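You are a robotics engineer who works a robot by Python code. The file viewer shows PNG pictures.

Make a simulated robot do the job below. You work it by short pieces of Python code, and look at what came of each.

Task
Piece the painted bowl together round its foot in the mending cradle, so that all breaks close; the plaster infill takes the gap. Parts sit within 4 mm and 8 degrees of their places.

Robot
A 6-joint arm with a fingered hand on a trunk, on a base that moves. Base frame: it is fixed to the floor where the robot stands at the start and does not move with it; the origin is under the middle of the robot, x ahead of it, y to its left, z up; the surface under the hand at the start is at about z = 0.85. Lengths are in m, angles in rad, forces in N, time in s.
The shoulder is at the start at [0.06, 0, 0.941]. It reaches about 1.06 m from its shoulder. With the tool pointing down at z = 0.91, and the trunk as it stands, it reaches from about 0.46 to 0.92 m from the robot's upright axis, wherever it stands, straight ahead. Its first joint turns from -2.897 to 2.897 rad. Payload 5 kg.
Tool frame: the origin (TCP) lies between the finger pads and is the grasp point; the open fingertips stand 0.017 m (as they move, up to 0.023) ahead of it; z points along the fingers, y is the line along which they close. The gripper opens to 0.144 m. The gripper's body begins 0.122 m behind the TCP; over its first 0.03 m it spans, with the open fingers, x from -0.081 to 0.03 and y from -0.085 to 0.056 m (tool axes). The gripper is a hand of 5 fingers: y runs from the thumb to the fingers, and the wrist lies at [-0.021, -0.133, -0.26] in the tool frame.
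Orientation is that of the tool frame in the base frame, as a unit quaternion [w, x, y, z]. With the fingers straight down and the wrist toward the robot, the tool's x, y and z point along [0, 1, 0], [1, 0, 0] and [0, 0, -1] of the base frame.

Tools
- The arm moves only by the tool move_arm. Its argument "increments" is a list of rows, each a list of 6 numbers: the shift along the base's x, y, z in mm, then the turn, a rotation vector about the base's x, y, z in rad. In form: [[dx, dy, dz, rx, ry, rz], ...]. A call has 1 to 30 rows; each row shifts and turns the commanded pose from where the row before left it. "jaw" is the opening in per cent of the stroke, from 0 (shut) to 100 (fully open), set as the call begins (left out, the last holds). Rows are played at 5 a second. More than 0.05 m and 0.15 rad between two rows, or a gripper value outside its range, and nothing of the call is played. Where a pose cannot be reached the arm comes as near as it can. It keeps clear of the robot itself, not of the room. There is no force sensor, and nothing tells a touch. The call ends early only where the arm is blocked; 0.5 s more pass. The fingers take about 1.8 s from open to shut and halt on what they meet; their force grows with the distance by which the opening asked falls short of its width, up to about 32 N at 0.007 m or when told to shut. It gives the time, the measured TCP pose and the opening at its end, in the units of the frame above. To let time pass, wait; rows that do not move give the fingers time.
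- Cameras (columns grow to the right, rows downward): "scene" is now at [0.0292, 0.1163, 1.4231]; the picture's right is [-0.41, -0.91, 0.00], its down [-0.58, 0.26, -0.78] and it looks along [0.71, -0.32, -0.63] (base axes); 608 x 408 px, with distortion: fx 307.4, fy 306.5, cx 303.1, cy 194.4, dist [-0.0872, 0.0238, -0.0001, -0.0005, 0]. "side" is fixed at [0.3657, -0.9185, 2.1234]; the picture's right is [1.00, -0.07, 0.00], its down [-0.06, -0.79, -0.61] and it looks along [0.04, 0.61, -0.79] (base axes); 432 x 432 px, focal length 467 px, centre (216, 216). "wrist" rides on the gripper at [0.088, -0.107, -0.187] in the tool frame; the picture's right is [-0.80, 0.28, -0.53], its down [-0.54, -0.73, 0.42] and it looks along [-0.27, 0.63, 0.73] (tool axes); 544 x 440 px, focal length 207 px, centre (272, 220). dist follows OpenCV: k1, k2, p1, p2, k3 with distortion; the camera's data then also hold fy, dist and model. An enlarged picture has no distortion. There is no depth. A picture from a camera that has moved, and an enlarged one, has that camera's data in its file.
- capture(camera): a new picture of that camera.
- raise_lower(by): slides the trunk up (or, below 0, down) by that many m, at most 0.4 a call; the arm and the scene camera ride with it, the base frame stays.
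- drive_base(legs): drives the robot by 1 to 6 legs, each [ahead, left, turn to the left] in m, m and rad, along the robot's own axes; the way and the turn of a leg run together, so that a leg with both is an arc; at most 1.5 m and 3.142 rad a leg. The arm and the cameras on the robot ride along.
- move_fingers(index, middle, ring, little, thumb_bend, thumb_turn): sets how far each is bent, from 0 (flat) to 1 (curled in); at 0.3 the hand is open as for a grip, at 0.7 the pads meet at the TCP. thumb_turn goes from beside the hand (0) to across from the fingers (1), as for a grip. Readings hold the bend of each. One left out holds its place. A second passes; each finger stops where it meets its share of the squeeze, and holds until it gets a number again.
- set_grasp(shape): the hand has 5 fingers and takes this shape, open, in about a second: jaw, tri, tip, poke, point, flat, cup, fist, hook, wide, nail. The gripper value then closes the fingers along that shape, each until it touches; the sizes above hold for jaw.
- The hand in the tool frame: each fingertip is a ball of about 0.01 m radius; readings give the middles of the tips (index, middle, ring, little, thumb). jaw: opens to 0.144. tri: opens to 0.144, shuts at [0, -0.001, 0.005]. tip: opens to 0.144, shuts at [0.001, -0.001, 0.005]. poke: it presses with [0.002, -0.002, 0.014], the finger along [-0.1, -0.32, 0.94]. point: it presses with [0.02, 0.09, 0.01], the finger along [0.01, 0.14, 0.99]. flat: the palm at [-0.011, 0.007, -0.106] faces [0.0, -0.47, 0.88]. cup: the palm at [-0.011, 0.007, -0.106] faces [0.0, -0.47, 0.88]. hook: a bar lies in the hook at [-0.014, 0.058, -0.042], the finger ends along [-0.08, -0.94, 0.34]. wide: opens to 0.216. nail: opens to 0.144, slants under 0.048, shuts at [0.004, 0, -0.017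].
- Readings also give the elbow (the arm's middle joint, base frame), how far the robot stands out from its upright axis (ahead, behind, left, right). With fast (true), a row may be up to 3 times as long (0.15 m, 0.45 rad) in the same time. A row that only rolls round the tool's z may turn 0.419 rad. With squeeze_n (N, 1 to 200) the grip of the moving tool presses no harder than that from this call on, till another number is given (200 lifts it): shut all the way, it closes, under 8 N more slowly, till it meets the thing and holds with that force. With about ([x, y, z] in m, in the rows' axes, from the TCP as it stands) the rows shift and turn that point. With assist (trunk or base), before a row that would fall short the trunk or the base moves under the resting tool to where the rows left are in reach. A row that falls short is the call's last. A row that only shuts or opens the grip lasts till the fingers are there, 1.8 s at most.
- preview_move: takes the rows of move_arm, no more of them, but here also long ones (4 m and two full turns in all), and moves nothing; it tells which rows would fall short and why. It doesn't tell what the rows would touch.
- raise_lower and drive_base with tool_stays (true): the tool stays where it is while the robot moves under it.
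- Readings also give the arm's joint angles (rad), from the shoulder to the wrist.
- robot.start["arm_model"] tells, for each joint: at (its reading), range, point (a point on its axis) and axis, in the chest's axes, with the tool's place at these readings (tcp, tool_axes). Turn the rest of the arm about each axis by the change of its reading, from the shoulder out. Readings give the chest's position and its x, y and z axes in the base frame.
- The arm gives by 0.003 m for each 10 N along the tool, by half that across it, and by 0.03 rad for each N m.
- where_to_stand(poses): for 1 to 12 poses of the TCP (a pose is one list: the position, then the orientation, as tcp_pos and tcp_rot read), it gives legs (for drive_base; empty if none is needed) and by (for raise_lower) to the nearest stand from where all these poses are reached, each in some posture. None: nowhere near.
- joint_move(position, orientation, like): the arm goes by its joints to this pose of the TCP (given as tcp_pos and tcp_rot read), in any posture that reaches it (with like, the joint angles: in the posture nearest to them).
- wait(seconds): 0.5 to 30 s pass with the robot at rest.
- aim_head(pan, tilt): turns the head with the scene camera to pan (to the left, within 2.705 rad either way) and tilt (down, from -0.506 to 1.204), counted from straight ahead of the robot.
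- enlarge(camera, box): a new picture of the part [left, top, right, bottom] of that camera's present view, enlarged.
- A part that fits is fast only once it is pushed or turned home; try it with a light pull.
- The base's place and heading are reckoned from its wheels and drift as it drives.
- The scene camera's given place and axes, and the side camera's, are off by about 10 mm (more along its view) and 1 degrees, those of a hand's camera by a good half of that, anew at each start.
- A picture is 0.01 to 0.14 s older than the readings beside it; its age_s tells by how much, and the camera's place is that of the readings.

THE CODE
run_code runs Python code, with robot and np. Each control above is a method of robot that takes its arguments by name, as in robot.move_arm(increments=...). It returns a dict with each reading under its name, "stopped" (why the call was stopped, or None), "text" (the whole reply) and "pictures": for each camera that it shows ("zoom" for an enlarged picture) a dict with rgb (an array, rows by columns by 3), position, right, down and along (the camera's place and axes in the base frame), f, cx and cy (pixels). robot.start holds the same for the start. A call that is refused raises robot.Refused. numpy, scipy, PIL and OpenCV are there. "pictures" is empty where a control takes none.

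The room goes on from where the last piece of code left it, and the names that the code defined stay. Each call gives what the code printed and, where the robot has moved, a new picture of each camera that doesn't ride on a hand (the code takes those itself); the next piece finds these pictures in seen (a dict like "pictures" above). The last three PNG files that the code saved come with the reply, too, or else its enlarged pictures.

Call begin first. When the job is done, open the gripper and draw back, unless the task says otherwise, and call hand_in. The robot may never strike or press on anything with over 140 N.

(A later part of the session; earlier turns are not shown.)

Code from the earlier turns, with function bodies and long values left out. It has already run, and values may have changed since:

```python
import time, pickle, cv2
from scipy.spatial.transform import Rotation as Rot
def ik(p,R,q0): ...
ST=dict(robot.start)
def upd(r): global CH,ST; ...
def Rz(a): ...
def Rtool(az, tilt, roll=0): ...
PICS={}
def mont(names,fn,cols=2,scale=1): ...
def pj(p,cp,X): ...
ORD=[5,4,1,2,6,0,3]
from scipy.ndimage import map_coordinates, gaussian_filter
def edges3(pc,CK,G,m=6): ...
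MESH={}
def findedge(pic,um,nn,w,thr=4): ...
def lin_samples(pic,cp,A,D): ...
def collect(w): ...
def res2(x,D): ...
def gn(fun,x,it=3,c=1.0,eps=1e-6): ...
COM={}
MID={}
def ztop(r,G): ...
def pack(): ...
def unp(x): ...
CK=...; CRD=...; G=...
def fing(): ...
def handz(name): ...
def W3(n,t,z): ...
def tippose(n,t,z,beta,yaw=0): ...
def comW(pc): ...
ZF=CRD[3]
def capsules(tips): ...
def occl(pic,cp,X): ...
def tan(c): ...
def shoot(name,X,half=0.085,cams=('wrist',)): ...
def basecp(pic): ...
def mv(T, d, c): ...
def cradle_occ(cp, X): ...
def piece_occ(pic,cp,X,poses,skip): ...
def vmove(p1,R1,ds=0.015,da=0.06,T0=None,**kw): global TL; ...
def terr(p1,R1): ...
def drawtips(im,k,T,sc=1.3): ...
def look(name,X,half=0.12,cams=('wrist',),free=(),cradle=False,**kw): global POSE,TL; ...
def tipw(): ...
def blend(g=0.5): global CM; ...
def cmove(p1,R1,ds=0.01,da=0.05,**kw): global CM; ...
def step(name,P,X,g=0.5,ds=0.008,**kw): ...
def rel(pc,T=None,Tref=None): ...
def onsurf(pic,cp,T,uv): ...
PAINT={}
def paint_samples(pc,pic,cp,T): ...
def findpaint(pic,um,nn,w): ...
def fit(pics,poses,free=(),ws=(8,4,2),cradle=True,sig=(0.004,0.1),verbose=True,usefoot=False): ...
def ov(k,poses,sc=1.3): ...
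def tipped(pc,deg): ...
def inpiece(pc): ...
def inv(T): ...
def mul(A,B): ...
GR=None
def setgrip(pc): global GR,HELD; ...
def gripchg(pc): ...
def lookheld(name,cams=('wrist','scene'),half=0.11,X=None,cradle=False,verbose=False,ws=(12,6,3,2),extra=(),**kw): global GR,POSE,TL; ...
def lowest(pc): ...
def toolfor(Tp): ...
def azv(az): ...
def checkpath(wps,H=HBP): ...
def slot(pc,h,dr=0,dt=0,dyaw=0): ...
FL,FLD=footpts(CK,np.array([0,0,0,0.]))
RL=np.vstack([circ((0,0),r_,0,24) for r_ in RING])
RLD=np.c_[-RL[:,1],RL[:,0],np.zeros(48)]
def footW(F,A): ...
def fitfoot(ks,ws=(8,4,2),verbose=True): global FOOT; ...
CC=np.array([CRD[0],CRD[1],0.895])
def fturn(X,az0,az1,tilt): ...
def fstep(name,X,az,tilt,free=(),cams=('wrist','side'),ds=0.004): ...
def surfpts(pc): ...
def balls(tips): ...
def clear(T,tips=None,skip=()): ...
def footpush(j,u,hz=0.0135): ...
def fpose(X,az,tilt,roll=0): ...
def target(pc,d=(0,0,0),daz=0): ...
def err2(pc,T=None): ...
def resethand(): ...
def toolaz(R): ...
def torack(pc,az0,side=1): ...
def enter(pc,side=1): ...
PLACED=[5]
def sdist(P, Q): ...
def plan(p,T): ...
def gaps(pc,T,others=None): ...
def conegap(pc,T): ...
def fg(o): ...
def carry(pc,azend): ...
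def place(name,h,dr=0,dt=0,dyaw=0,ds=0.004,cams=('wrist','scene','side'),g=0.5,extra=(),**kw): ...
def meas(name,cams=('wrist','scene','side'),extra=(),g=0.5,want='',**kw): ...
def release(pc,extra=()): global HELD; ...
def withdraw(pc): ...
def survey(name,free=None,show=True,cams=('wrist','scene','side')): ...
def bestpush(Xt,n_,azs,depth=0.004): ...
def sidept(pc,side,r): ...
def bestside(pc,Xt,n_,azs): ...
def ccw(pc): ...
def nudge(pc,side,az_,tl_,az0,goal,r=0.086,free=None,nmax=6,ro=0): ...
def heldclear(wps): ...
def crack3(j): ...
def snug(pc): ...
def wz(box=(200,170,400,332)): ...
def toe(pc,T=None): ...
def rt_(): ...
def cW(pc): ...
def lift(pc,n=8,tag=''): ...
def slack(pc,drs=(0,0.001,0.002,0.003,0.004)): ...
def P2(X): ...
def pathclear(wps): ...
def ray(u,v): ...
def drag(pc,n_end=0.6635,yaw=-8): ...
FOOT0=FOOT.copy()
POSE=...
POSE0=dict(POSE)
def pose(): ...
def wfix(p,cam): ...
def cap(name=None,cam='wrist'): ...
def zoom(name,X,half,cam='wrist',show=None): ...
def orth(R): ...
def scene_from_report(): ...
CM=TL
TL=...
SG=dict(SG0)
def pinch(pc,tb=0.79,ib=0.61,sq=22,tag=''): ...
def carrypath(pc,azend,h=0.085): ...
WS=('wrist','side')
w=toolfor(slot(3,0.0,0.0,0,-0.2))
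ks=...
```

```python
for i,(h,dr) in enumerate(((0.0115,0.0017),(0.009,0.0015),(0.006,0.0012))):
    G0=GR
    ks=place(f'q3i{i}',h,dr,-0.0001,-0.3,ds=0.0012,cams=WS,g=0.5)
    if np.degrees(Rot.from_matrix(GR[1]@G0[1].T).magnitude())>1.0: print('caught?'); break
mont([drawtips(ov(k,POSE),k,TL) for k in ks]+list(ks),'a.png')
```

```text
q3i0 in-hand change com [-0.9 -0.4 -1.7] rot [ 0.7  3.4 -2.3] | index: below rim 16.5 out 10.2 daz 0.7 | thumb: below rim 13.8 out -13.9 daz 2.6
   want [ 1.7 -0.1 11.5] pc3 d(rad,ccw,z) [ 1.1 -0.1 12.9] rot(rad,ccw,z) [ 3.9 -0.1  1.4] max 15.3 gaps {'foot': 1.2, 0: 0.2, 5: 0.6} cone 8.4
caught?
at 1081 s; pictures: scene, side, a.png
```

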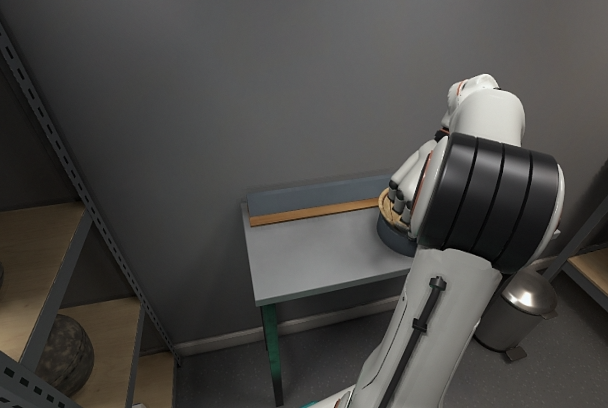

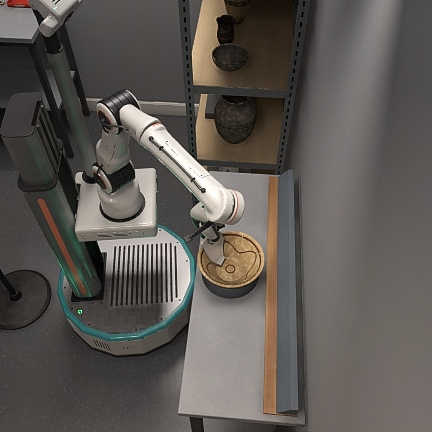

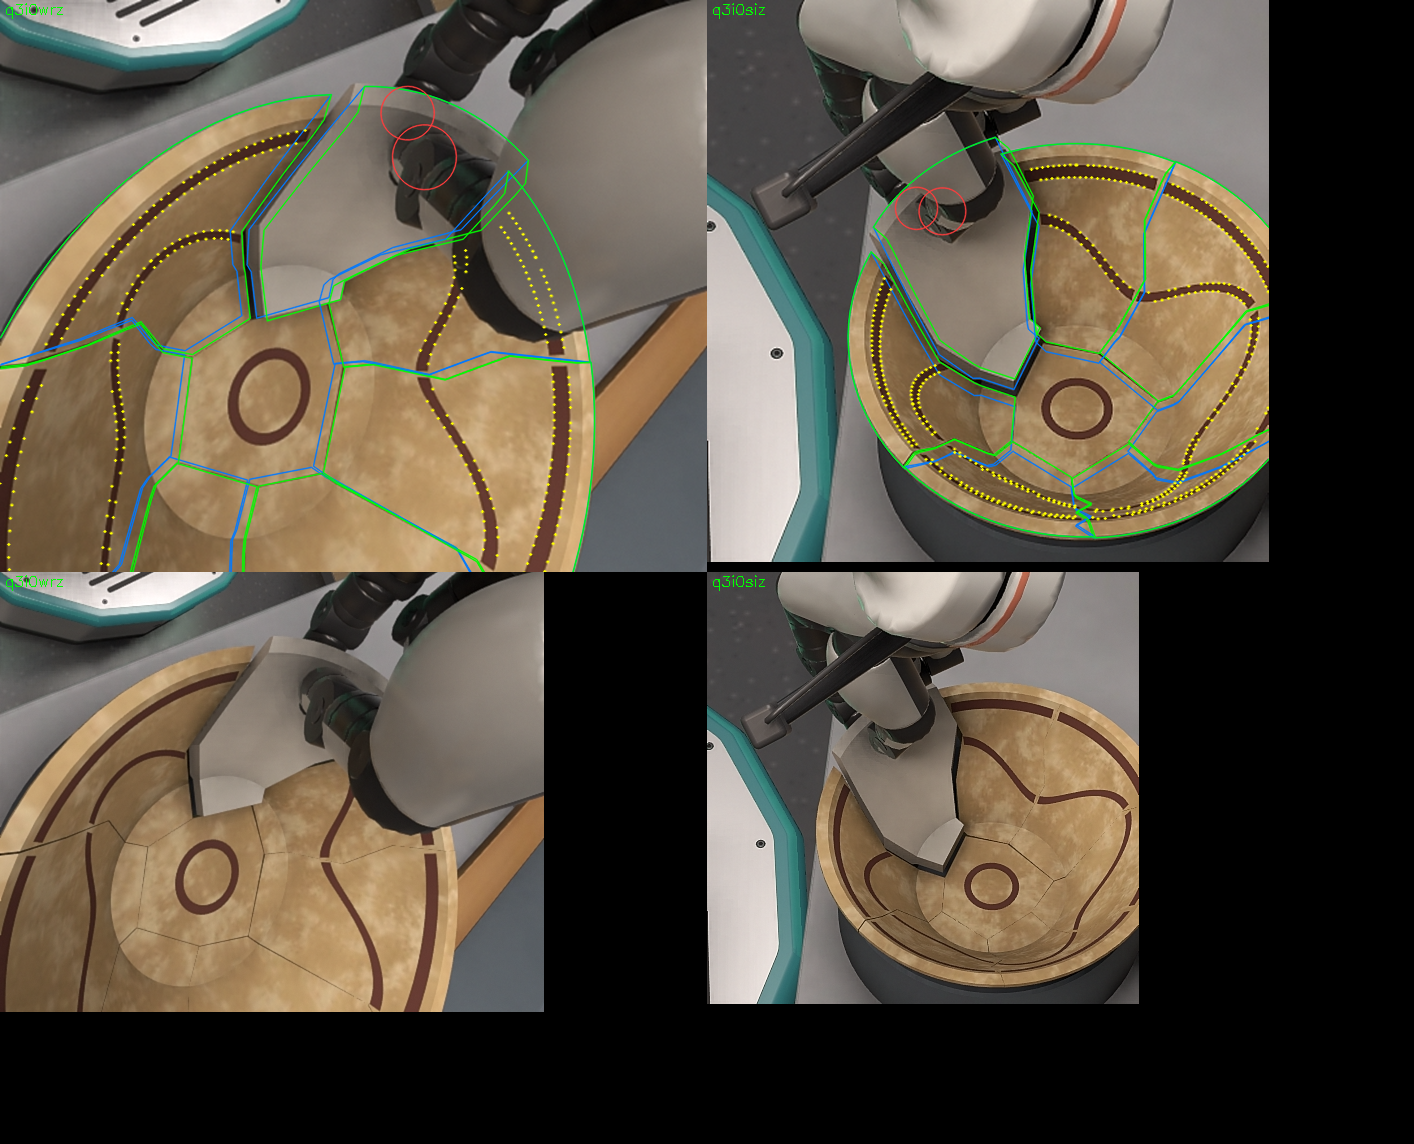

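```python
GR=G0
ks=meas('q3i0b',cams=WS,ws=(3,2),sig=(0.001,0.01))
mont([drawtips(ov(k,POSE),k,TL) for k in ks],'a.png')
```

```text
q3i0b in-hand change com [-0.2  0.2  0.4] rot [0.2 0.  0.1] | index: below rim 14.9 out 8.4 daz 0.4 | thumb: below rim 12.3 out -15.9 daz 1.1
   want  pc3 d(rad,ccw,z) [ 1.6  0.3 10.8] rot(rad,ccw,z) [ 0.1  0.1 -0.3] max 11.0 gaps {'foot': 1.4, 0: 0.8, 5: 1.7} cone 8.9
at 1081 s; pictures: a.png
```

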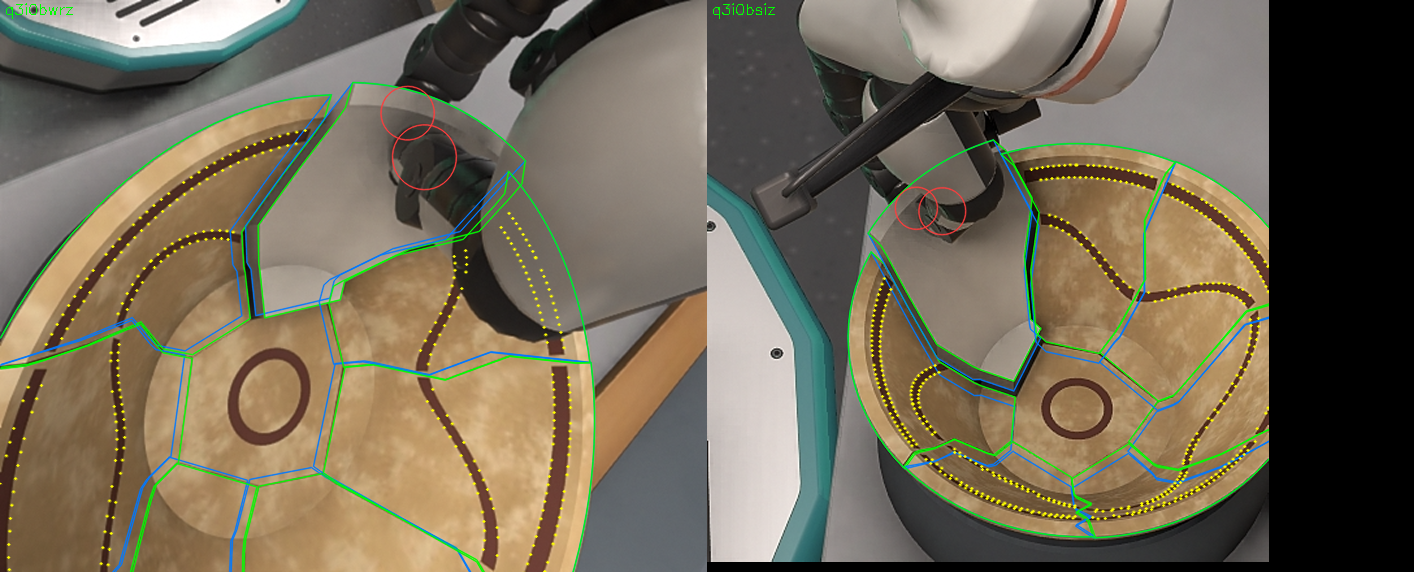

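```python
box=[225,215,345,312]
a0=wz(box)
for i,(h,dr) in enumerate(((0.0085,0.0015),(0.0055,0.0012))):
    G0=GR
    ks=place(f'q3j{i}',h,dr,-0.0002,-0.3,ds=0.0012,cams=WS,g=0.5,ws=(3,2),sig=(0.001,0.01))
    if np.degrees(Rot.from_matrix(GR[1]@G0[1].T).magnitude())>0.8: print('caught?'); break
a1=wz(box); e0=cv2.Canny(cv2.GaussianBlur(a0,(0,0),1.2),20,45)>0; o=a1.copy(); o[e0]=(0,255,0)
mont([drawtips(ov(k,POSE),k,TL) for k in ks]+[o,ks[1]],'a.png')
```

```text
q3j0 in-hand change com [ 0.1 -0.1 -0.1] rot [ 0.   0.  -0.1] | index: below rim 15.0 out 8.5 daz 0.3 | thumb: below rim 12.3 out -15.8 daz 1.1
   want [ 1.5 -0.2  8.5] pc3 d(rad,ccw,z) [ 1.3 -0.5  8.4] rot(rad,ccw,z) [ 0.2  0.1 -0.2] max 8.7 gaps {'foot': 0.9, 0: 1.7, 5: 0.8} cone 7.0
q3j1 in-hand change com [-0.   0.2  0.2] rot [-0.   0.  -0.1] | index: below rim 14.9 out 8.3 daz 0.3 | thumb: below rim 12.2 out -16.0 daz 1.1
   want [ 1.2 -0.2  5.5] pc3 d(rad,ccw,z) [ 0.9 -1.2  5.9] rot(rad,ccw,z) [ 0.2  0.1 -0.1] max 6.2 gaps {'foot': 0.3, 0: 2.1, 5: 0.1} cone 4.5
at 1083 s; pictures: scene, side, a.png
```

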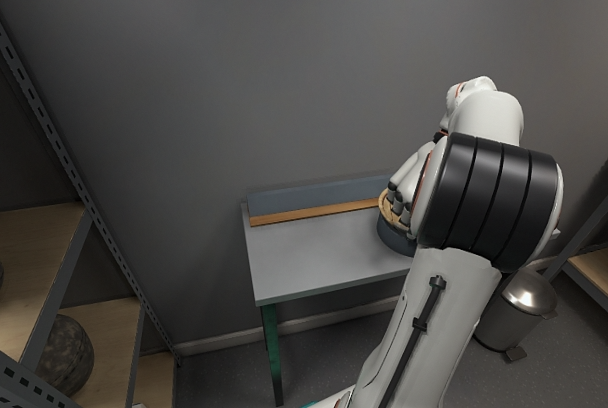

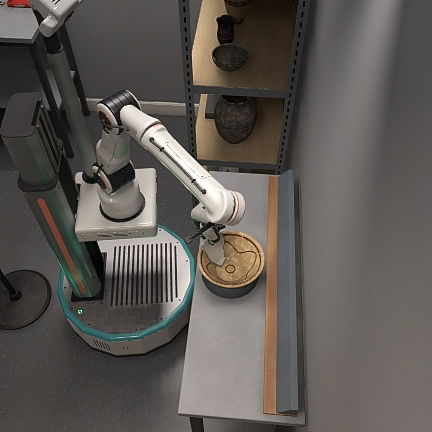

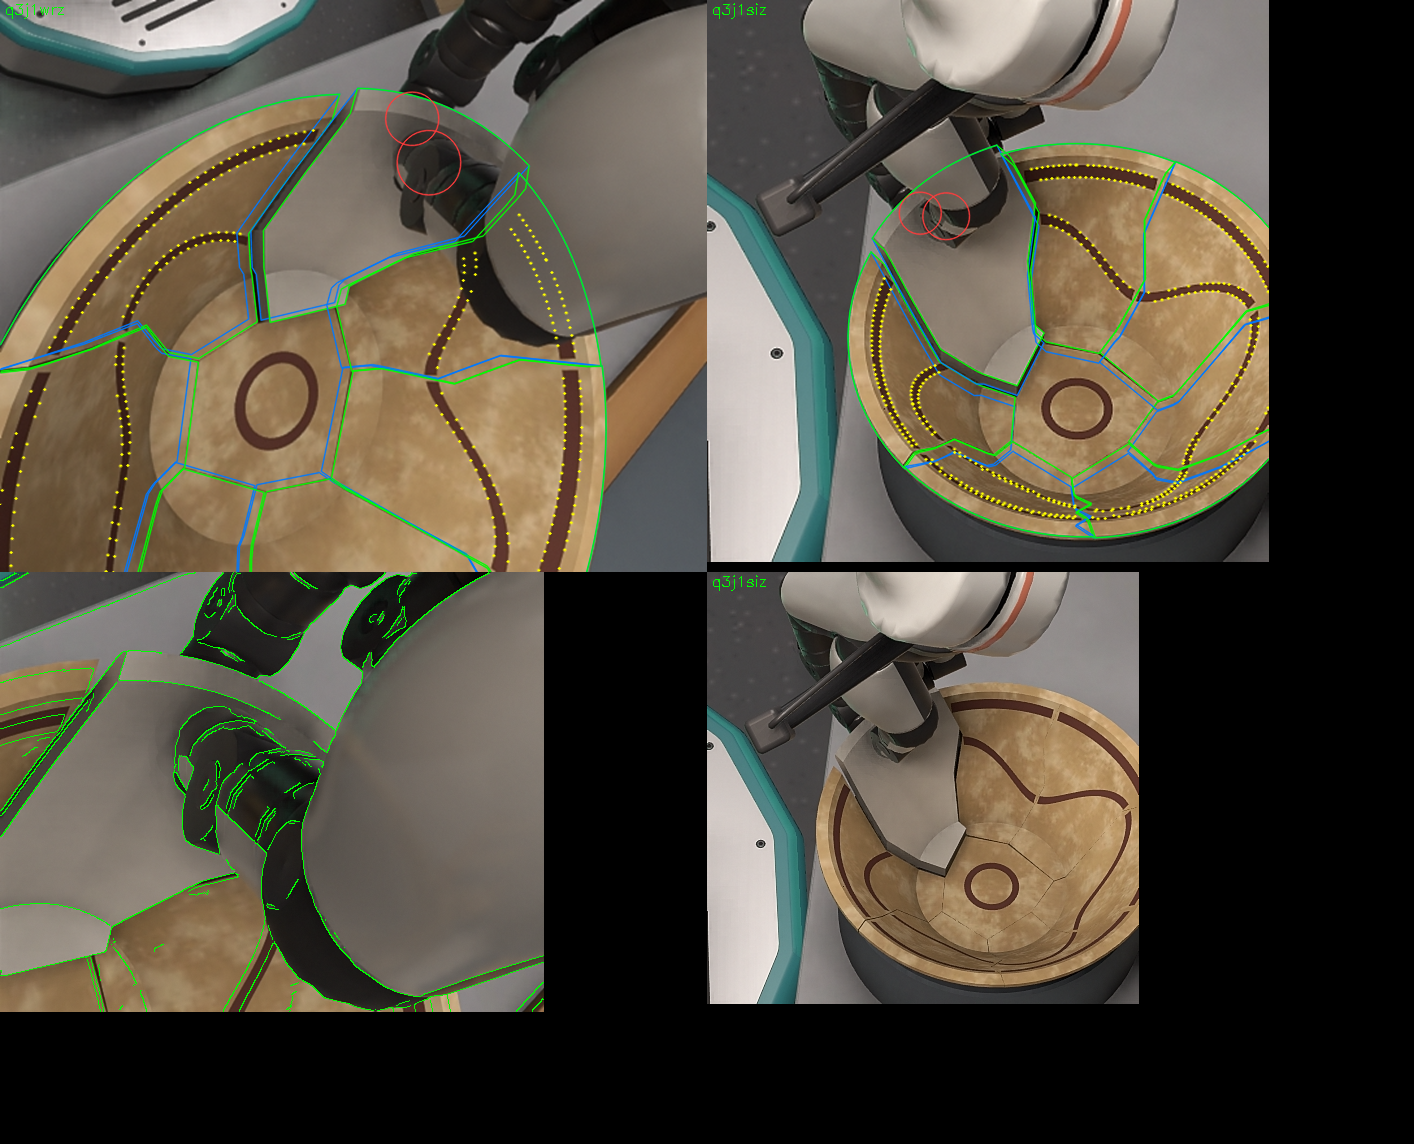

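```python
for i,(h,dr) in enumerate(((0.003,0.0009),(0.0008,0.0003))):
    G0=GR
    ks=place(f'q3k{i}',h,dr,0.0,-0.2,ds=0.0012,cams=WS,g=0.5,ws=(3,2),sig=(0.001,0.01))
    if np.degrees(Rot.from_matrix(GR[1]@G0[1].T).magnitude())>1.0: print('touch'); break
a1=wz(box); o=a1.copy(); o[e0]=(0,255,0); fing()
mont([drawtips(ov(k,POSE),k,TL) for k in ks]+[o,ks[1]],'a.png')
```

```text
q3k0 in-hand change com [-0. -0.  0.] rot [0.  0.  0.2] | index: below rim 14.8 out 8.3 daz 0.4 | thumb: below rim 12.2 out -16.0 daz 1.2
   want [0.9 0.  3. ] pc3 d(rad,ccw,z) [1.  0.2 2.9] rot(rad,ccw,z) [-0.1 -0.2 -0.7] max 3.2 gaps {'foot': 1.0, 0: 0.9, 5: 1.6} cone 1.0
q3k1 in-hand change com [ 0.3 -1.2 -1.2] rot [0.9 0.1 0.2] | index: below rim 15.4 out 8.2 daz 1.1 | thumb: below rim 12.9 out -15.1 daz 0.9
   want [0.3 0.  0.8] pc3 d(rad,ccw,z) [0.7 0.6 2. ] rot(rad,ccw,z) [ 0.2  0.6 -0.5] max 2.8 gaps {'foot': 0.4, 0: 0.1, 5: 2.1} cone 1.1
1086.0 [0.61, 1.0, 1.0, 1.0, 0.67, 1.0] 0.0091 I [0.0103, 0.0238, 0.0063] T [0.0034, 0.0053, -0.0063] M [-0.0137, -0.0106, -0.081]
at 1086 s; pictures: scene, side, a.png
```

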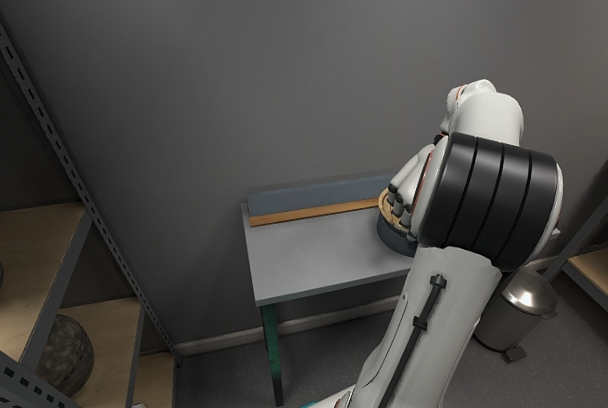

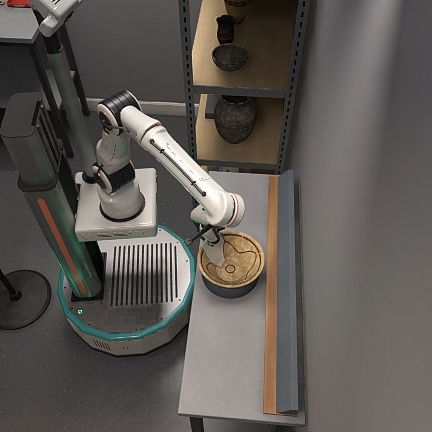

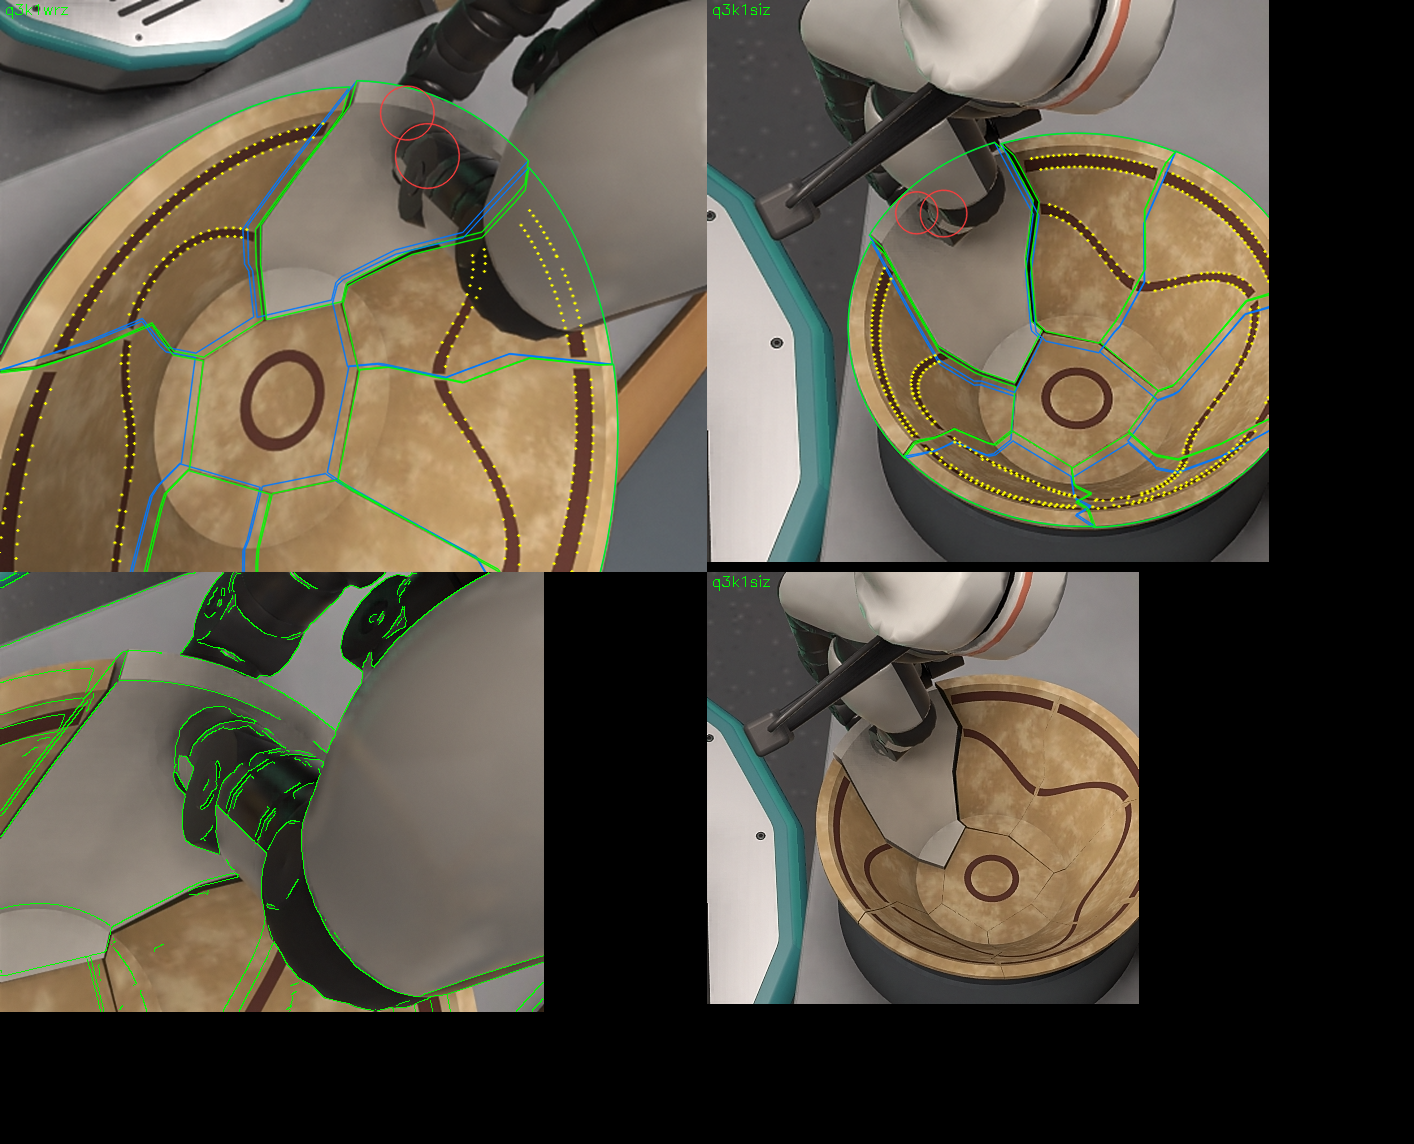

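```python
cmove(CM[0]+azv(MID[3])*(-0.0005)+azv(MID[3]+90)*(-0.0007),CM[1],ds=0.001); upd(robot.wait(seconds=0.5))
ks=meas('q3l',cams=WS,ws=(3,2),sig=(0.001,0.01))
upd(robot.move_fingers(index=0.48,thumb_bend=0.6)); upd(robot.wait(seconds=2)); fing(); HELD=None; PLACED.append(3)
ks=look('q3r',target(3)[0]+COM[3]*[0.5,0.5,1],half=0.13,cams=WS,free=(3,),cradle=True,ws=(4,3,2),sig=(0.0015,0.02),verbose=False); blend(); fitfoot(ks)
print(err2(3),fg(gaps(3,POSE[3])),inpiece(3),clear(TL))
mont([drawtips(ov(k,POSE),k,TL) for k in ks]+list(ks),'a.png')
```

```text
q3l in-hand change com [ 0.2 -0.1 -0.6] rot [-0.3  0.3 -0.1] | index: below rim 16.0 out 8.7 daz 0.9 | thumb: below rim 13.3 out -14.6 daz 0.7
   want  pc3 d(rad,ccw,z) [0.1 0.9 2. ] rot(rad,ccw,z) [ 0.3  0.2 -0.4] max 2.6 gaps {'foot': 0.2, 0: -0.2, 5: 1.9} cone 1.4
1090.3 [0.51, 1.0, 1.0, 1.0, 0.59, 1.0] 0.0591 I [0.0071, 0.0442, 0.0061] T [-0.0004, -0.0288, 0.004] M [-0.0137, -0.0106, -0.081]
foot d [-0.12 -0.14] |0.2| toward az -129 yaw 1.4  n=[('r', 44), ('e', 6), ('r', 46)] res 0.12
pc3 d(rad,ccw,z) [-0.3  0.9  1.3] rot(rad,ccw,z) [ 0.3 -0.9 -0.3] max 2.2 {'foot': -0.2, 0: -0.1, 5: 1.7} index: below rim 6.6 out 26.1 daz -3.4 | thumb: below rim 36.7 out -39.6 daz 6.4 {'cradle': (np.float64(18.8), 'idx'), 0: (np.float64(29.2), 'th'), 3: (np.float64(16.3), 'idx'), 5: (np.float64(27.8), 'curl')}
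at 1090 s; pictures: scene, side, a.png
```

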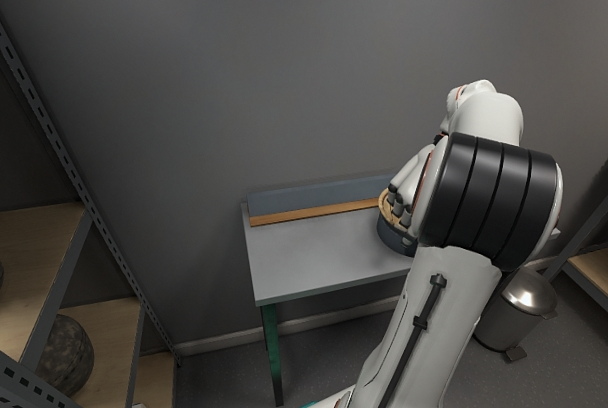

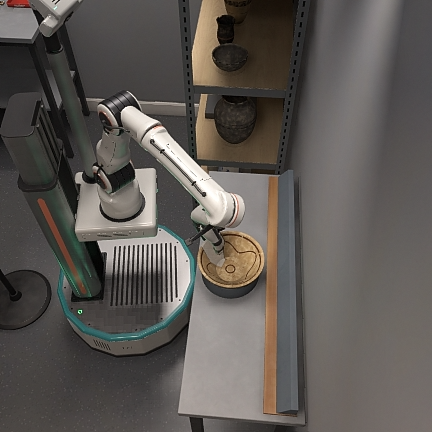

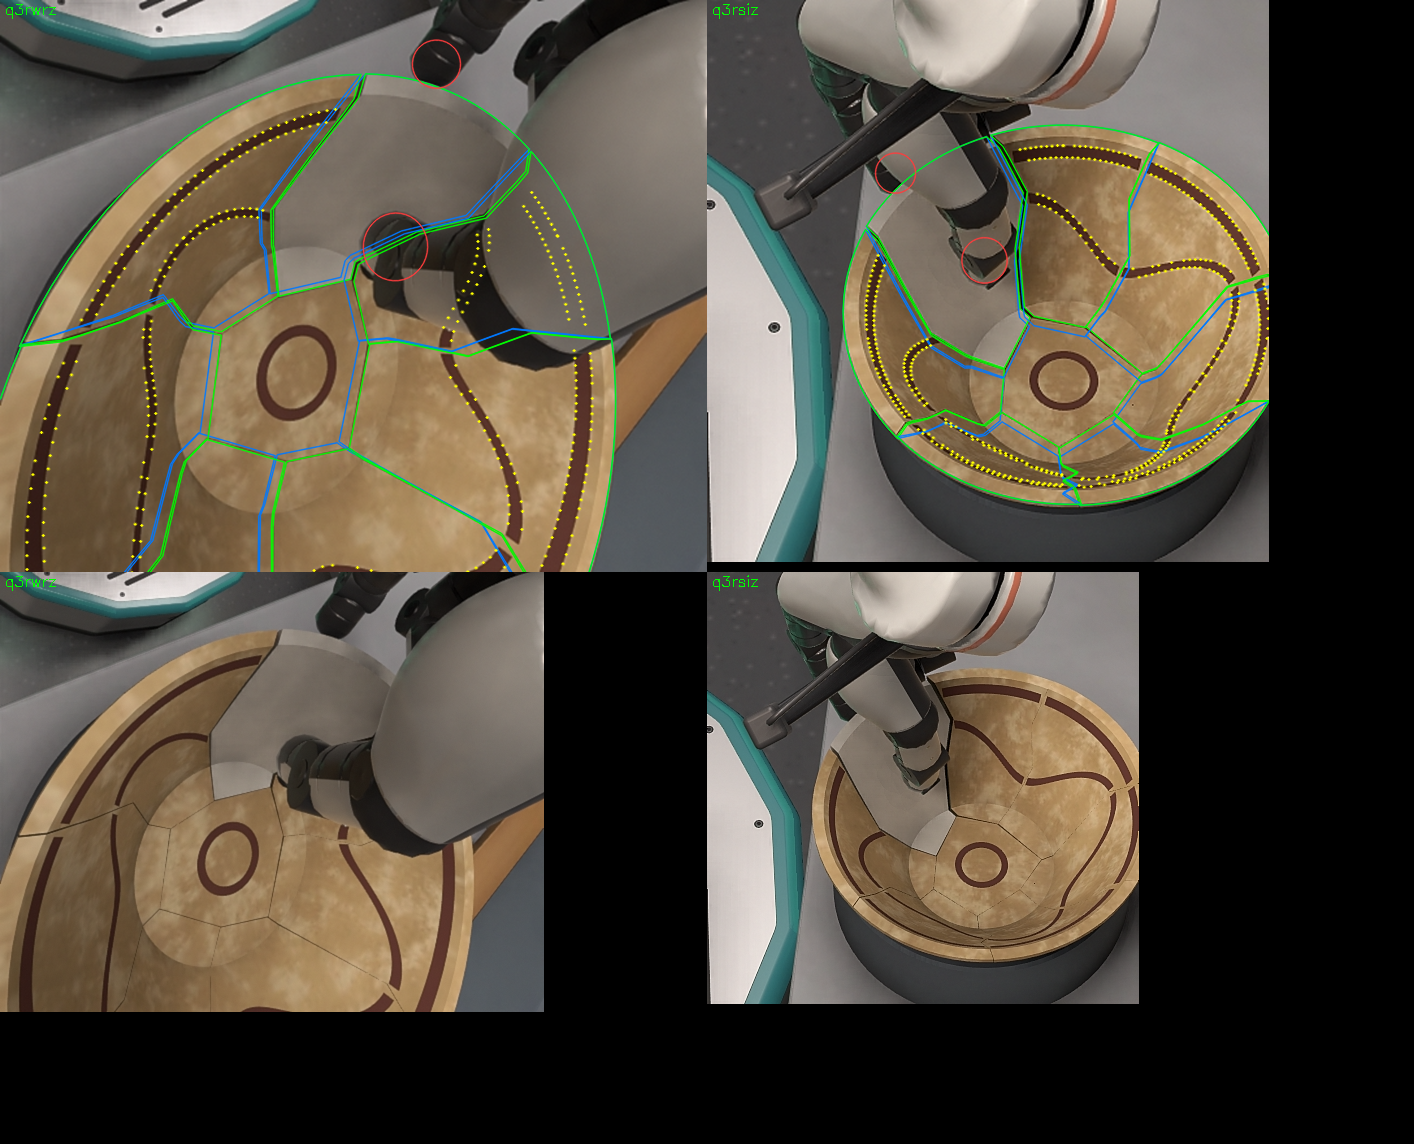

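```python
wps=[(CM[0]+azv(MID[3])*0.005+[0,0,0.008],CM[1]),(CM[0]+azv(MID[3])*0.006+[0,0,0.035],CM[1]),(CM[0]-azv(MID[3])*0.02+[0,0,0.095],CM[1])]
assert pathclear(wps)>5
for w,ds in zip(wps,(0.004,0.008,0.015)): cmove(*w,ds=ds)
resethand(); upd(robot.move_fingers(thumb_bend=0.78)); upd(robot.wait(seconds=1.5)); fing()
KS=[]
az0=toolaz(CM[1]); az0=az0-360 if az0>0 else az0
for i,(X,az,tl) in enumerate(((W3(0.42,-0.03,1.03),-200,18),(W3(0.44,-0.17,1.03),-125,18),(W3(0.52,-0.20,1.03),-60,15))):
    wps=fturn(X,az0,az,tl); az0=az; assert checkpath(wps)>0.03; assert pathclear(wps)>20
    for w in wps: cmove(*w,ds=0.025,da=0.1)
    upd(robot.wait(seconds=0.5))
    ks=look(f'e{i}',CC+[0,0,0.01],half=0.155,cams=('wrist','side'),cradle=True,verbose=False,ws=(4,2)); blend(); KS+=ks
POSE,_=fit(KS,POSE,free=tuple(PLACED),ws=(4,3,2),sig=(0.002,0.03),verbose=False); fitfoot(KS)
for p in PLACED: print(err2(p),fg(gaps(p,POSE[p])))
mont([KS[0],KS[2],KS[4],KS[5]],'a.png',scale=1.4)
```

```text
hand path clearance (12.7, 3, 'idx')
1104.6 [0.53, 1.0, 1.0, 1.0, 0.6, 1.0] 0.0558 I [0.0077, 0.0419, 0.0064] T [-0.0005, -0.0295, 0.0055] M [-0.0134, -0.0097, -0.0808]
1107.4 [0.53, 1.0, 1.0, 1.0, 0.77, 1.0] 0.0179 I [0.0077, 0.0419, 0.0064] T [0.005, 0.0095, -0.0048] M [-0.0134, -0.0097, -0.0808]
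path: ik err 0.0 max joint step 0.07 wall 0.131 min q2 0.2 end q [ 0.6461  0.2024  0.      1.3257 -1.0886  2.5026  1.8377]
hand path clearance (97.8, 'cradle', 'idx')
path: ik err 0.0 max joint step 0.09 wall 0.114 min q2 0.16 end q [ 0.8147  0.1625  0.      1.3756 -0.9169  1.8622  0.7756]
hand path clearance (99,)
path: ik err 0.0 max joint step 0.11 wall 0.111 min q2 0.15 end q [ 0.9205  0.2428  0.      1.2854 -0.4721  1.4617 -0.2871]
hand path clearance (99,)
foot d [-0.32  0.14] |0.3| toward az 157 yaw 1.4  n=[('e', 5), ('r', 43), ('e', 6), ('r', 43), ('e', 6), ('r', 45), ('e', 6), ('r', 48), ('e', 6), ('r', 45)] res 0.13
pc5 d(rad,ccw,z) [ 0.5 -0.4 -0.6] rot(rad,ccw,z) [ 3.  -0.6 -0.4] max 3.3 {'foot': 0.4, 3: 0.5, 4: -0.3}
pc4 d(rad,ccw,z) [ 0.3 -0.6 -0.5] rot(rad,ccw,z) [ 0.2 -0.5 -0.9] max 1.5 {'foot': -0.1, 5: -0.3, 1: -0.5}
pc1 d(rad,ccw,z) [-0.4 -0.1 -0.3] rot(rad,ccw,z) [ 0.2  0.1 -0.2] max 0.8 {'foot': -0.3, 4: -0.5, 2: -0.8}
pc2 d(rad,ccw,z) [-0.2 -0.1  0. ] rot(rad,ccw,z) [-0.6 -0.6  0.3] max 1.1 {'foot': -0.2, 1: -0.8, 6: -0.5}
pc6 d(rad,ccw,z) [-0.3  0.4  0.4] rot(rad,ccw,z) [ 0.4 -0.5  0.5] max 1.5 {'foot': -0.3, 2: -0.5, 0: 0.4}
pc0 d(rad,ccw,z) [ 0.   0.1 -0.1] rot(rad,ccw,z) [-0.4  0.   0.2] max 0.6 {'foot': -0.3, 6: 0.4, 3: -0.0}
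pc3 d(rad,ccw,z) [0.5 0.2 0.5] rot(rad,ccw,z) [ 0.7 -1.5 -0.2] max 1.8 {'foot': 0.4, 0: -0.0, 5: 0.5}
at 1118 s; pictures: scene, side, a.png
```

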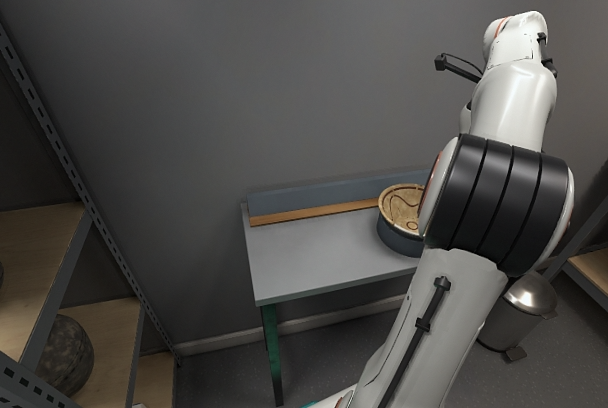

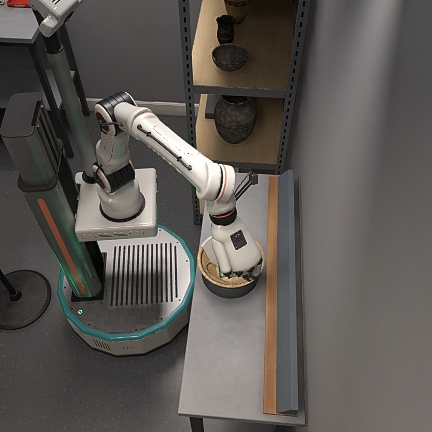

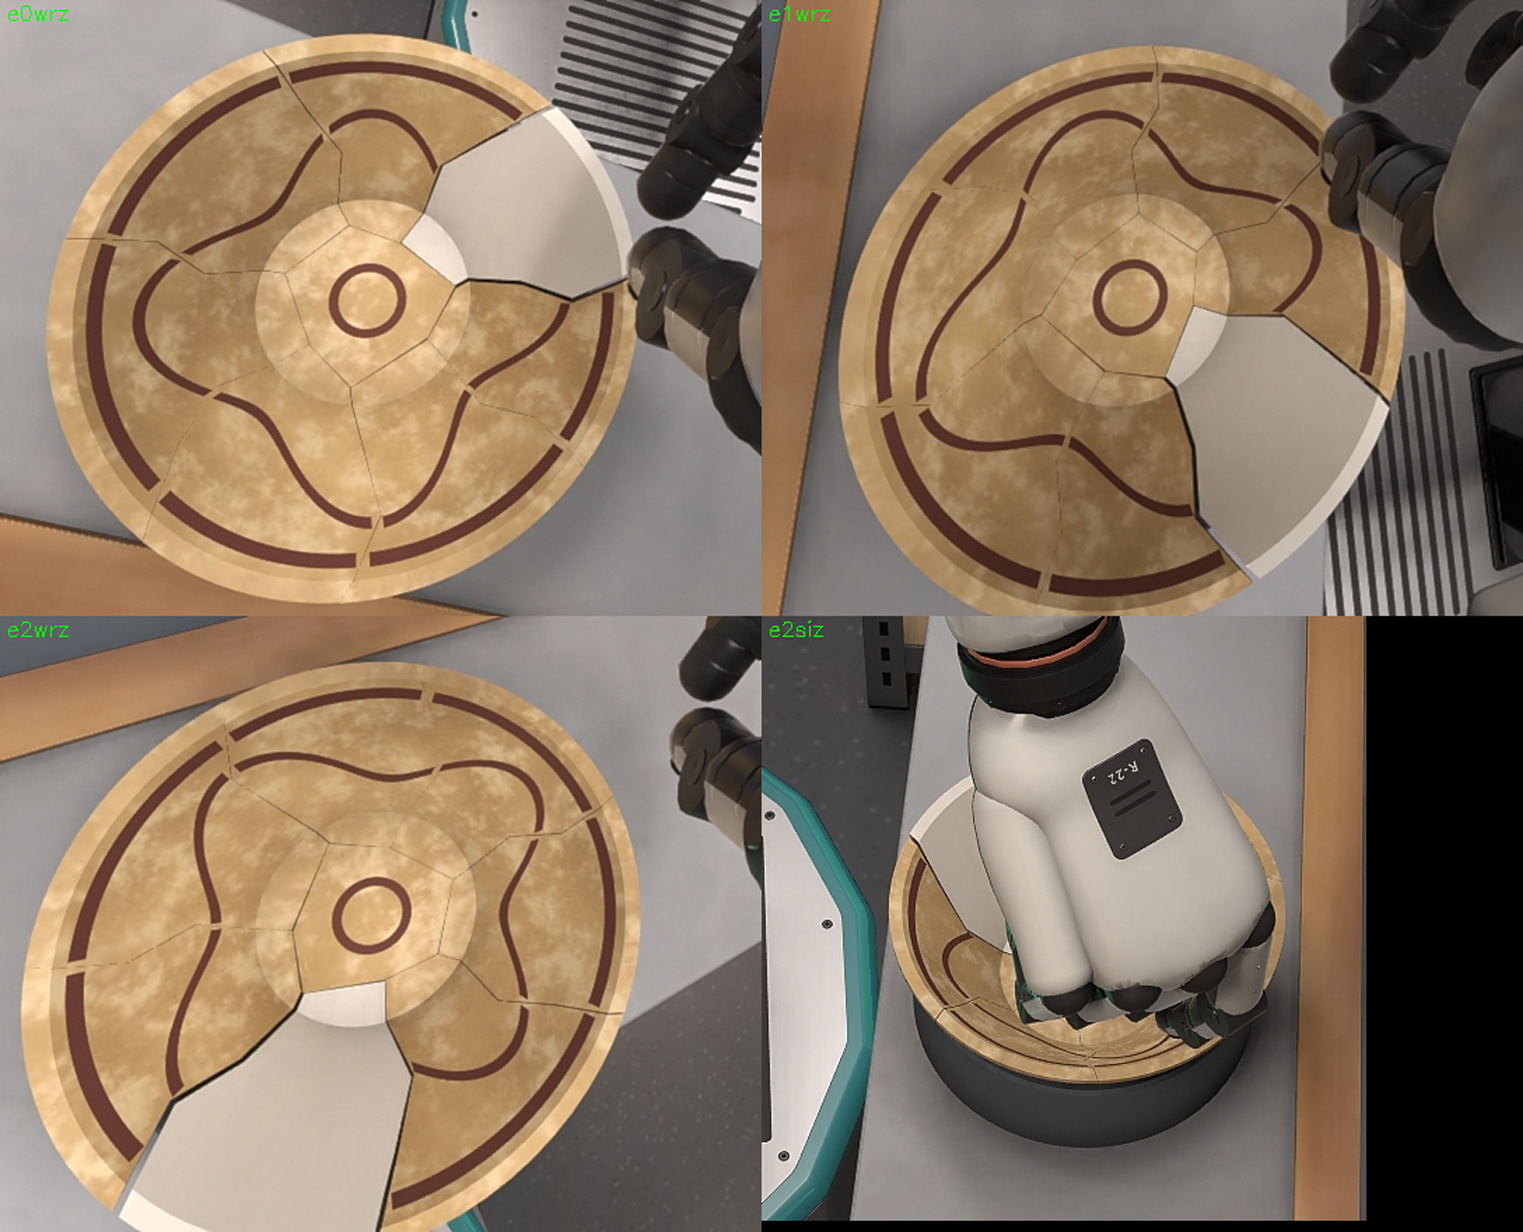

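```python
def valley(pic,um,nn,w=3):
    if 'g' not in pic: pic['g']=gaussian_filter(pic['rgb'].astype(np.float32),(0.7,0.7,0))
    g=pic['g'].mean(2); s_=np.arange(-w-2,w+2.01,0.5); tt=np.c_[-nn[:,1],nn[:,0]]; prof=0
    for o in (-2,-1,0,1,2):
        U=um[:,None]+nn[:,None]*s_[None,:,None]+o*tt[:,None]; prof=prof+map_coordinates(g,[U[...,1],U[...,0]],order=1,mode='nearest')/5
    d=np.minimum(prof[:,:-8],prof[:,8:])-prof[:,4:-4]; s2=s_[4:-4]; k=d[:,1:-1].argmax(1)+1; i=np.arange(len(k)); a,b,c=d[i,k-1],d[i,k],d[i,k+1]
    off=s2[k]+0.5*np.clip(0.5*(a-c)/np.minimum(a-2*b+c,-1e-6),-1,1); return um+nn*off[:,None],b>4
def finalfit(KS,P0,F0):
    base=[basecp(PICS[k]) for k in KS]; cen={p:P0[p][1]@COM[p]+P0[p][0] for p in ORD}; nk=len(KS)
    def un(x):
        return [mv(base[i],x[6*i:6*i+6],base[i][0]+base[i][1][:,2]*(0.23 if PICS[KS[i]]['cam']=='wrist' else 0)) for i in range(nk)],{p:mv(P0[p],x[6*(nk+j):][:6],cen[p]) for j,p in enumerate(ORD)},F0+x[-3:]
    sg=np.concatenate([SG[PICS[k]['cam']] for k in KS]+[[0.002]*3+[0.02]*3]*7+[[0.002,0.002,0.03]]); x=np.zeros(len(sg))
    for w in (5,3,2):
        cps,ps,F=un(x); D=[]
        for i,k in enumerate(KS):
            pic=PICS[k]; cp=cps[i]; vis=lambda X,pc:~occl(pic,cp,X)&~cradle_occ(cp,X)&~piece_occ(pic,cp,X,ps,pc)
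            for pc in ORD:
                T=ps[pc]; a,b=edges3(pc,CK,G); mid=(a+np.roll(a,-1,0))/2; dd=np.roll(a,-1,0)-a; ln=np.linalg.norm(dd,axis=1); dd=dd/(ln[:,None]+1e-9)
                sel=(ln>5e-4)&((np.hypot(mid[:,0],mid[:,1])>0.0998)|(pc==3)); Xl=mid[sel]; X=Xl@T[1].T+T[0]; um,nn=lin_samples(pic,cp,X,dd[sel]@T[1].T)
                inn=pj(pic,cp,(Xl+np.cross([0,0,1.],dd[sel])*0.002*np.sign(np.cross(a-a.mean(0),np.roll(a,-1,0)-a.mean(0))[:,2].sum()))@T[1].T+T[0]); nn=nn*np.sign(((um-inn)*nn).sum(1))[:,None]
                e,ok,ci,co=findedge(pic,um,nn,w); ok&=vis(X,pc)
                ok&=((tan(ci)>0.09)&(tan(co)<0.06)) if pc!=3 else ((ci.sum(1)>300)&(tan(ci)<0.1))
                if ok.sum(): D.append((i,pc,Xl[ok],e[ok],nn[ok]))
                if pc in PAINT:
                    X,um,nn,ok=paint_samples(pc,pic,cp,T); e,ok2=findpaint(pic,um,nn,w); ok&=ok2&vis(X,pc)
                    if ok.sum(): D.append((i,pc,PAINT[pc][0][ok],e[ok],nn[ok]))
            X=footW(F,RL); um,nn=lin_samples(pic,cp,X,RLD@Rz(np.degrees(F[2])).T); uc=pj(pic,cp,footW(F,np.zeros((1,3))))[0]; nn=nn*np.sign(((um-uc)*nn).sum(1))[:,None]; nn[:24]*=-1; e,ok=findpaint(pic,um,nn,w); ok&=vis(X,None)
            if ok.sum(): D.append((i,'r',RL[ok],e[ok],nn[ok]))
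            X=footW(F,FL); um,nn=lin_samples(pic,cp,X,FLD@Rz(np.degrees(F[2])).T); e,ok=valley(pic,um,nn,min(w,3)); ok&=vis(X,None)
            if ok.sum(): D.append((i,'e',FL[ok],e[ok],nn[ok]))
        def f(x):
            cps,ps,F=un(x); return np.concatenate([((pj(PICS[KS[i]],cps[i],footW(F,Xl) if isinstance(pc,str) else Xl@ps[pc][1].T+ps[pc][0])-e)*nn).sum(1) for i,pc,Xl,e,nn in D]),x/sg
        x,A=gn(f,x,it=2,c=max(0.7,w/3))
    cps,ps,F=un(x); r=f(x)[0]
    for k,c in zip(KS,cps): PICS[k]['cp']=c
    print('res',np.median(np.abs(r)).round(2),{p:sum(len(d[3]) for d in D if d[1]==p) for p in ORD+['r','e']},'foot d',((F[:2]-CRD[:2])*1000).round(2),'yaw',np.degrees(F[2]).round(2))
    return ps,F
def report(ps,F):
    t0=np.r_[F[:2],ZF]; R0=Rz(np.degrees(F[2]))
    for p in ORD:
        T=ps[p]; c=COM[p]; d=T[1]@c+T[0]-t0-R0@c; V=MESH[p][0]; mx=np.linalg.norm(V@T[1].T+T[0]-V@R0.T-t0,axis=1).max()
        print(f'part {p}: vs foot (rad,ccw,z) {(np.array([d@azv(MID[p]),d@azv(MID[p]+90),d[2]])*1000).round(1)} |{np.linalg.norm(d)*1000:.1f}| mm, turn {np.degrees(Rot.from_matrix(T[1]@R0.T).magnitude()):.1f} deg, worst corner {mx*1000:.1f} mm',fg(gaps(p,T)))
P1=dict(POSE0); P1[3]=slot(3,0.0005,0,0.0006)
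POSE,FOOT=finalfit([KS[0],KS[2],KS[4],KS[1]],P1,FOOT0.copy()); report(POSE,FOOT)
mont([ov(k,POSE) for k in (KS[0],KS[4])],'a.png')
```

```text
res 0.12 {5: 295, 4: 359, 1: 300, 2: 307, 6: 302, 0: 383, 3: 248, 'r': 172, 'e': 158} foot d [-0.32  0.06] yaw -0.84
part 5: vs foot (rad,ccw,z) [-0.  -0.9 -0.3] |1.0| mm, turn 0.9 deg, worst corner 1.5 mm {'foot': -0.1, 3: 1.5, 4: -0.1}
part 4: vs foot (rad,ccw,z) [ 0.4 -0.5 -0.2] |0.7| mm, turn 0.9 deg, worst corner 1.2 mm {'foot': 0.7, 5: -0.1, 1: -0.8}
part 1: vs foot (rad,ccw,z) [-0.2  0.2 -0.2] |0.3| mm, turn 0.4 deg, worst corner 0.6 mm {'foot': -0.2, 4: -0.8, 2: -0.1}
part 2: vs foot (rad,ccw,z) [ 0.   0.5 -0.7] |0.9| mm, turn 0.6 deg, worst corner 1.0 mm {'foot': 0.1, 1: -0.1, 6: -0.4}
part 6: vs foot (rad,ccw,z) [-0.   0.8 -0.7] |1.1| mm, turn 1.0 deg, worst corner 1.6 mm {'foot': -0.0, 2: -0.4, 0: -0.0}
part 0: vs foot (rad,ccw,z) [ 0.   1.1 -0. ] |1.1| mm, turn 1.1 deg, worst corner 1.8 mm {'foot': 0.1, 6: -0.0, 3: 0.4}
part 3: vs foot (rad,ccw,z) [0.1 0.5 0.3] |0.5| mm, turn 0.5 deg, worst corner 0.9 mm {'foot': 0.5, 0: 0.4, 5: 1.5}
at 1118 s; pictures: a.png
```

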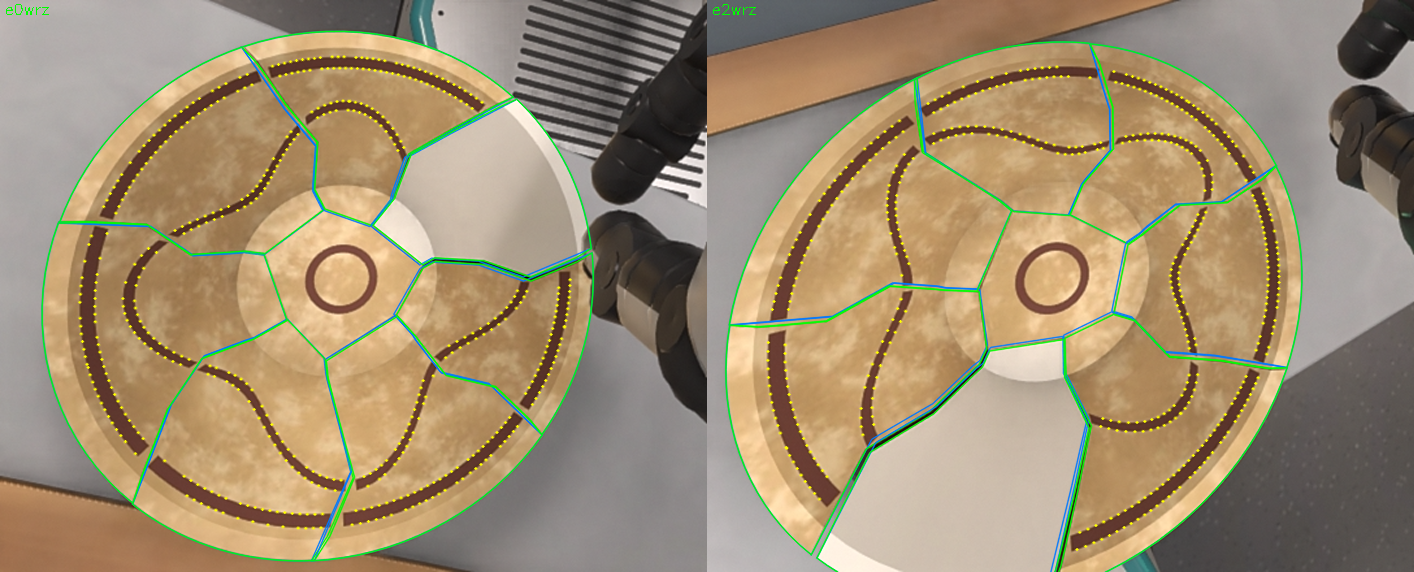

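```python
wps=[(CM[0]+[0,0,0.05],CM[1])]
R_=Rtool(-9,0); wps.append((W3(0.50,0.20,1.12),R_))
assert checkpath(wps)>0.05; assert pathclear(wps)>20
for w in wps: cmove(*w,ds=0.025,da=0.08)
upd(robot.move_arm(increments=[[0]*6],squeeze_n=200))
upd(robot.set_grasp(shape='jaw')); upd(robot.move_arm(increments=[[0]*6],jaw=100)); upd(robot.wait(seconds=5)); fing()
ks=shoot('fin',CC+[0,0,0.01],0.14,('scene','side','wrist'))
ps,F=finalfit([KS[0],KS[2],KS[4]]+ks[:2],POSE,FOOT.copy()); report(ps,F)
mont(ks[:2]+[ov(k,ps,1.0) for k in ks[:2]],'a.png',scale=1.3); print(ST['text'])
```

```text
path: ik err 0.0 max joint step 0.07 wall 0.13 min q2 -0.34 end q [ 0.3055 -0.3416  0.      1.7811 -0.2452  1.2518 -0.5152]
hand path clearance (99,)
1130.4 [0.31, 0.3, 0.3, 0.3, 0.3, 0.97] 0.1416 I [0.0077, 0.0821, 0.0041] T [0.0007, -0.083, 0.0034] M [-0.0149, 0.082, 0.0064]
res 0.12 {5: 298, 4: 439, 1: 319, 2: 309, 6: 302, 0: 383, 3: 258, 'r': 202, 'e': 169} foot d [-0.34 -0.13] yaw -0.81
part 5: vs foot (rad,ccw,z) [-0.  -1.  -0.2] |1.0| mm, turn 0.9 deg, worst corner 1.5 mm {'foot': -0.2, 3: 1.4, 4: -0.2}
part 4: vs foot (rad,ccw,z) [ 0.1 -0.4 -0.1] |0.4| mm, turn 0.6 deg, worst corner 1.0 mm {'foot': -0.0, 5: -0.2, 1: -0.8}
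part 1: vs foot (rad,ccw,z) [-0.2  0.1 -0.2] |0.3| mm, turn 0.4 deg, worst corner 0.6 mm {'foot': -0.2, 4: -0.6, 2: -0.3}
part 2: vs foot (rad,ccw,z) [ 0.   0.5 -0.8] |0.9| mm, turn 0.6 deg, worst corner 1.1 mm {'foot': 0.2, 1: -0.0, 6: -0.5}
part 6: vs foot (rad,ccw,z) [-0.1  0.7 -0.6] |0.9| mm, turn 1.0 deg, worst corner 1.9 mm {'foot': 0.2, 2: -0.5, 0: 0.2}
part 0: vs foot (rad,ccw,z) [-0.1  1.  -0. ] |1.0| mm, turn 0.9 deg, worst corner 1.6 mm {'foot': -0.0, 6: -0.0, 3: 0.5}
part 3: vs foot (rad,ccw,z) [-0.   0.4  0.5] |0.7| mm, turn 0.7 deg, worst corner 1.1 mm {'foot': 0.5, 0: 0.2, 5: 1.4}
time: 1130.4
tcp_pos: [0.52, 0.1152, 1.1192]
tcp_rot: [-0.002, 0.763, 0.646, 0.0]
gripper_width: 0.1416
shape: jaw
bend: [0.31, 0.3, 0.3, 0.3, 0.3, 0.97]
fingertips: [[0.0077, 0.0821, 0.0041], [-0.0149, 0.082, 0.0064], [-0.0388, 0.0831, -0.0007], [-0.0612, 0.0798, -0.0276], [0.0007, -0.083, 0.0034]]
joint angles: [0.314, -0.344, 0.0, 1.782, -0.246, 1.258, -0.518]
elbow: [0.0074, 0.2422, 1.2874]
trunk travel left (down, up): [-0.35, 0.24]
robot x, y, heading: [0.022, 0.2162, 0.003]
stands out: [0.604, 0.319, 0.319, 0.319]
chest position: [0.0243, 0.2144, 0.941]
chest axes: [[1.0, -0.0025, -0.0003], [0.0025, 1.0, -0.0002], [0.0003, 0.0002, 1.0]]
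head pan, tilt: [-0.421, 0.684]
at 1130 s; pictures: scene, side, a.png
```

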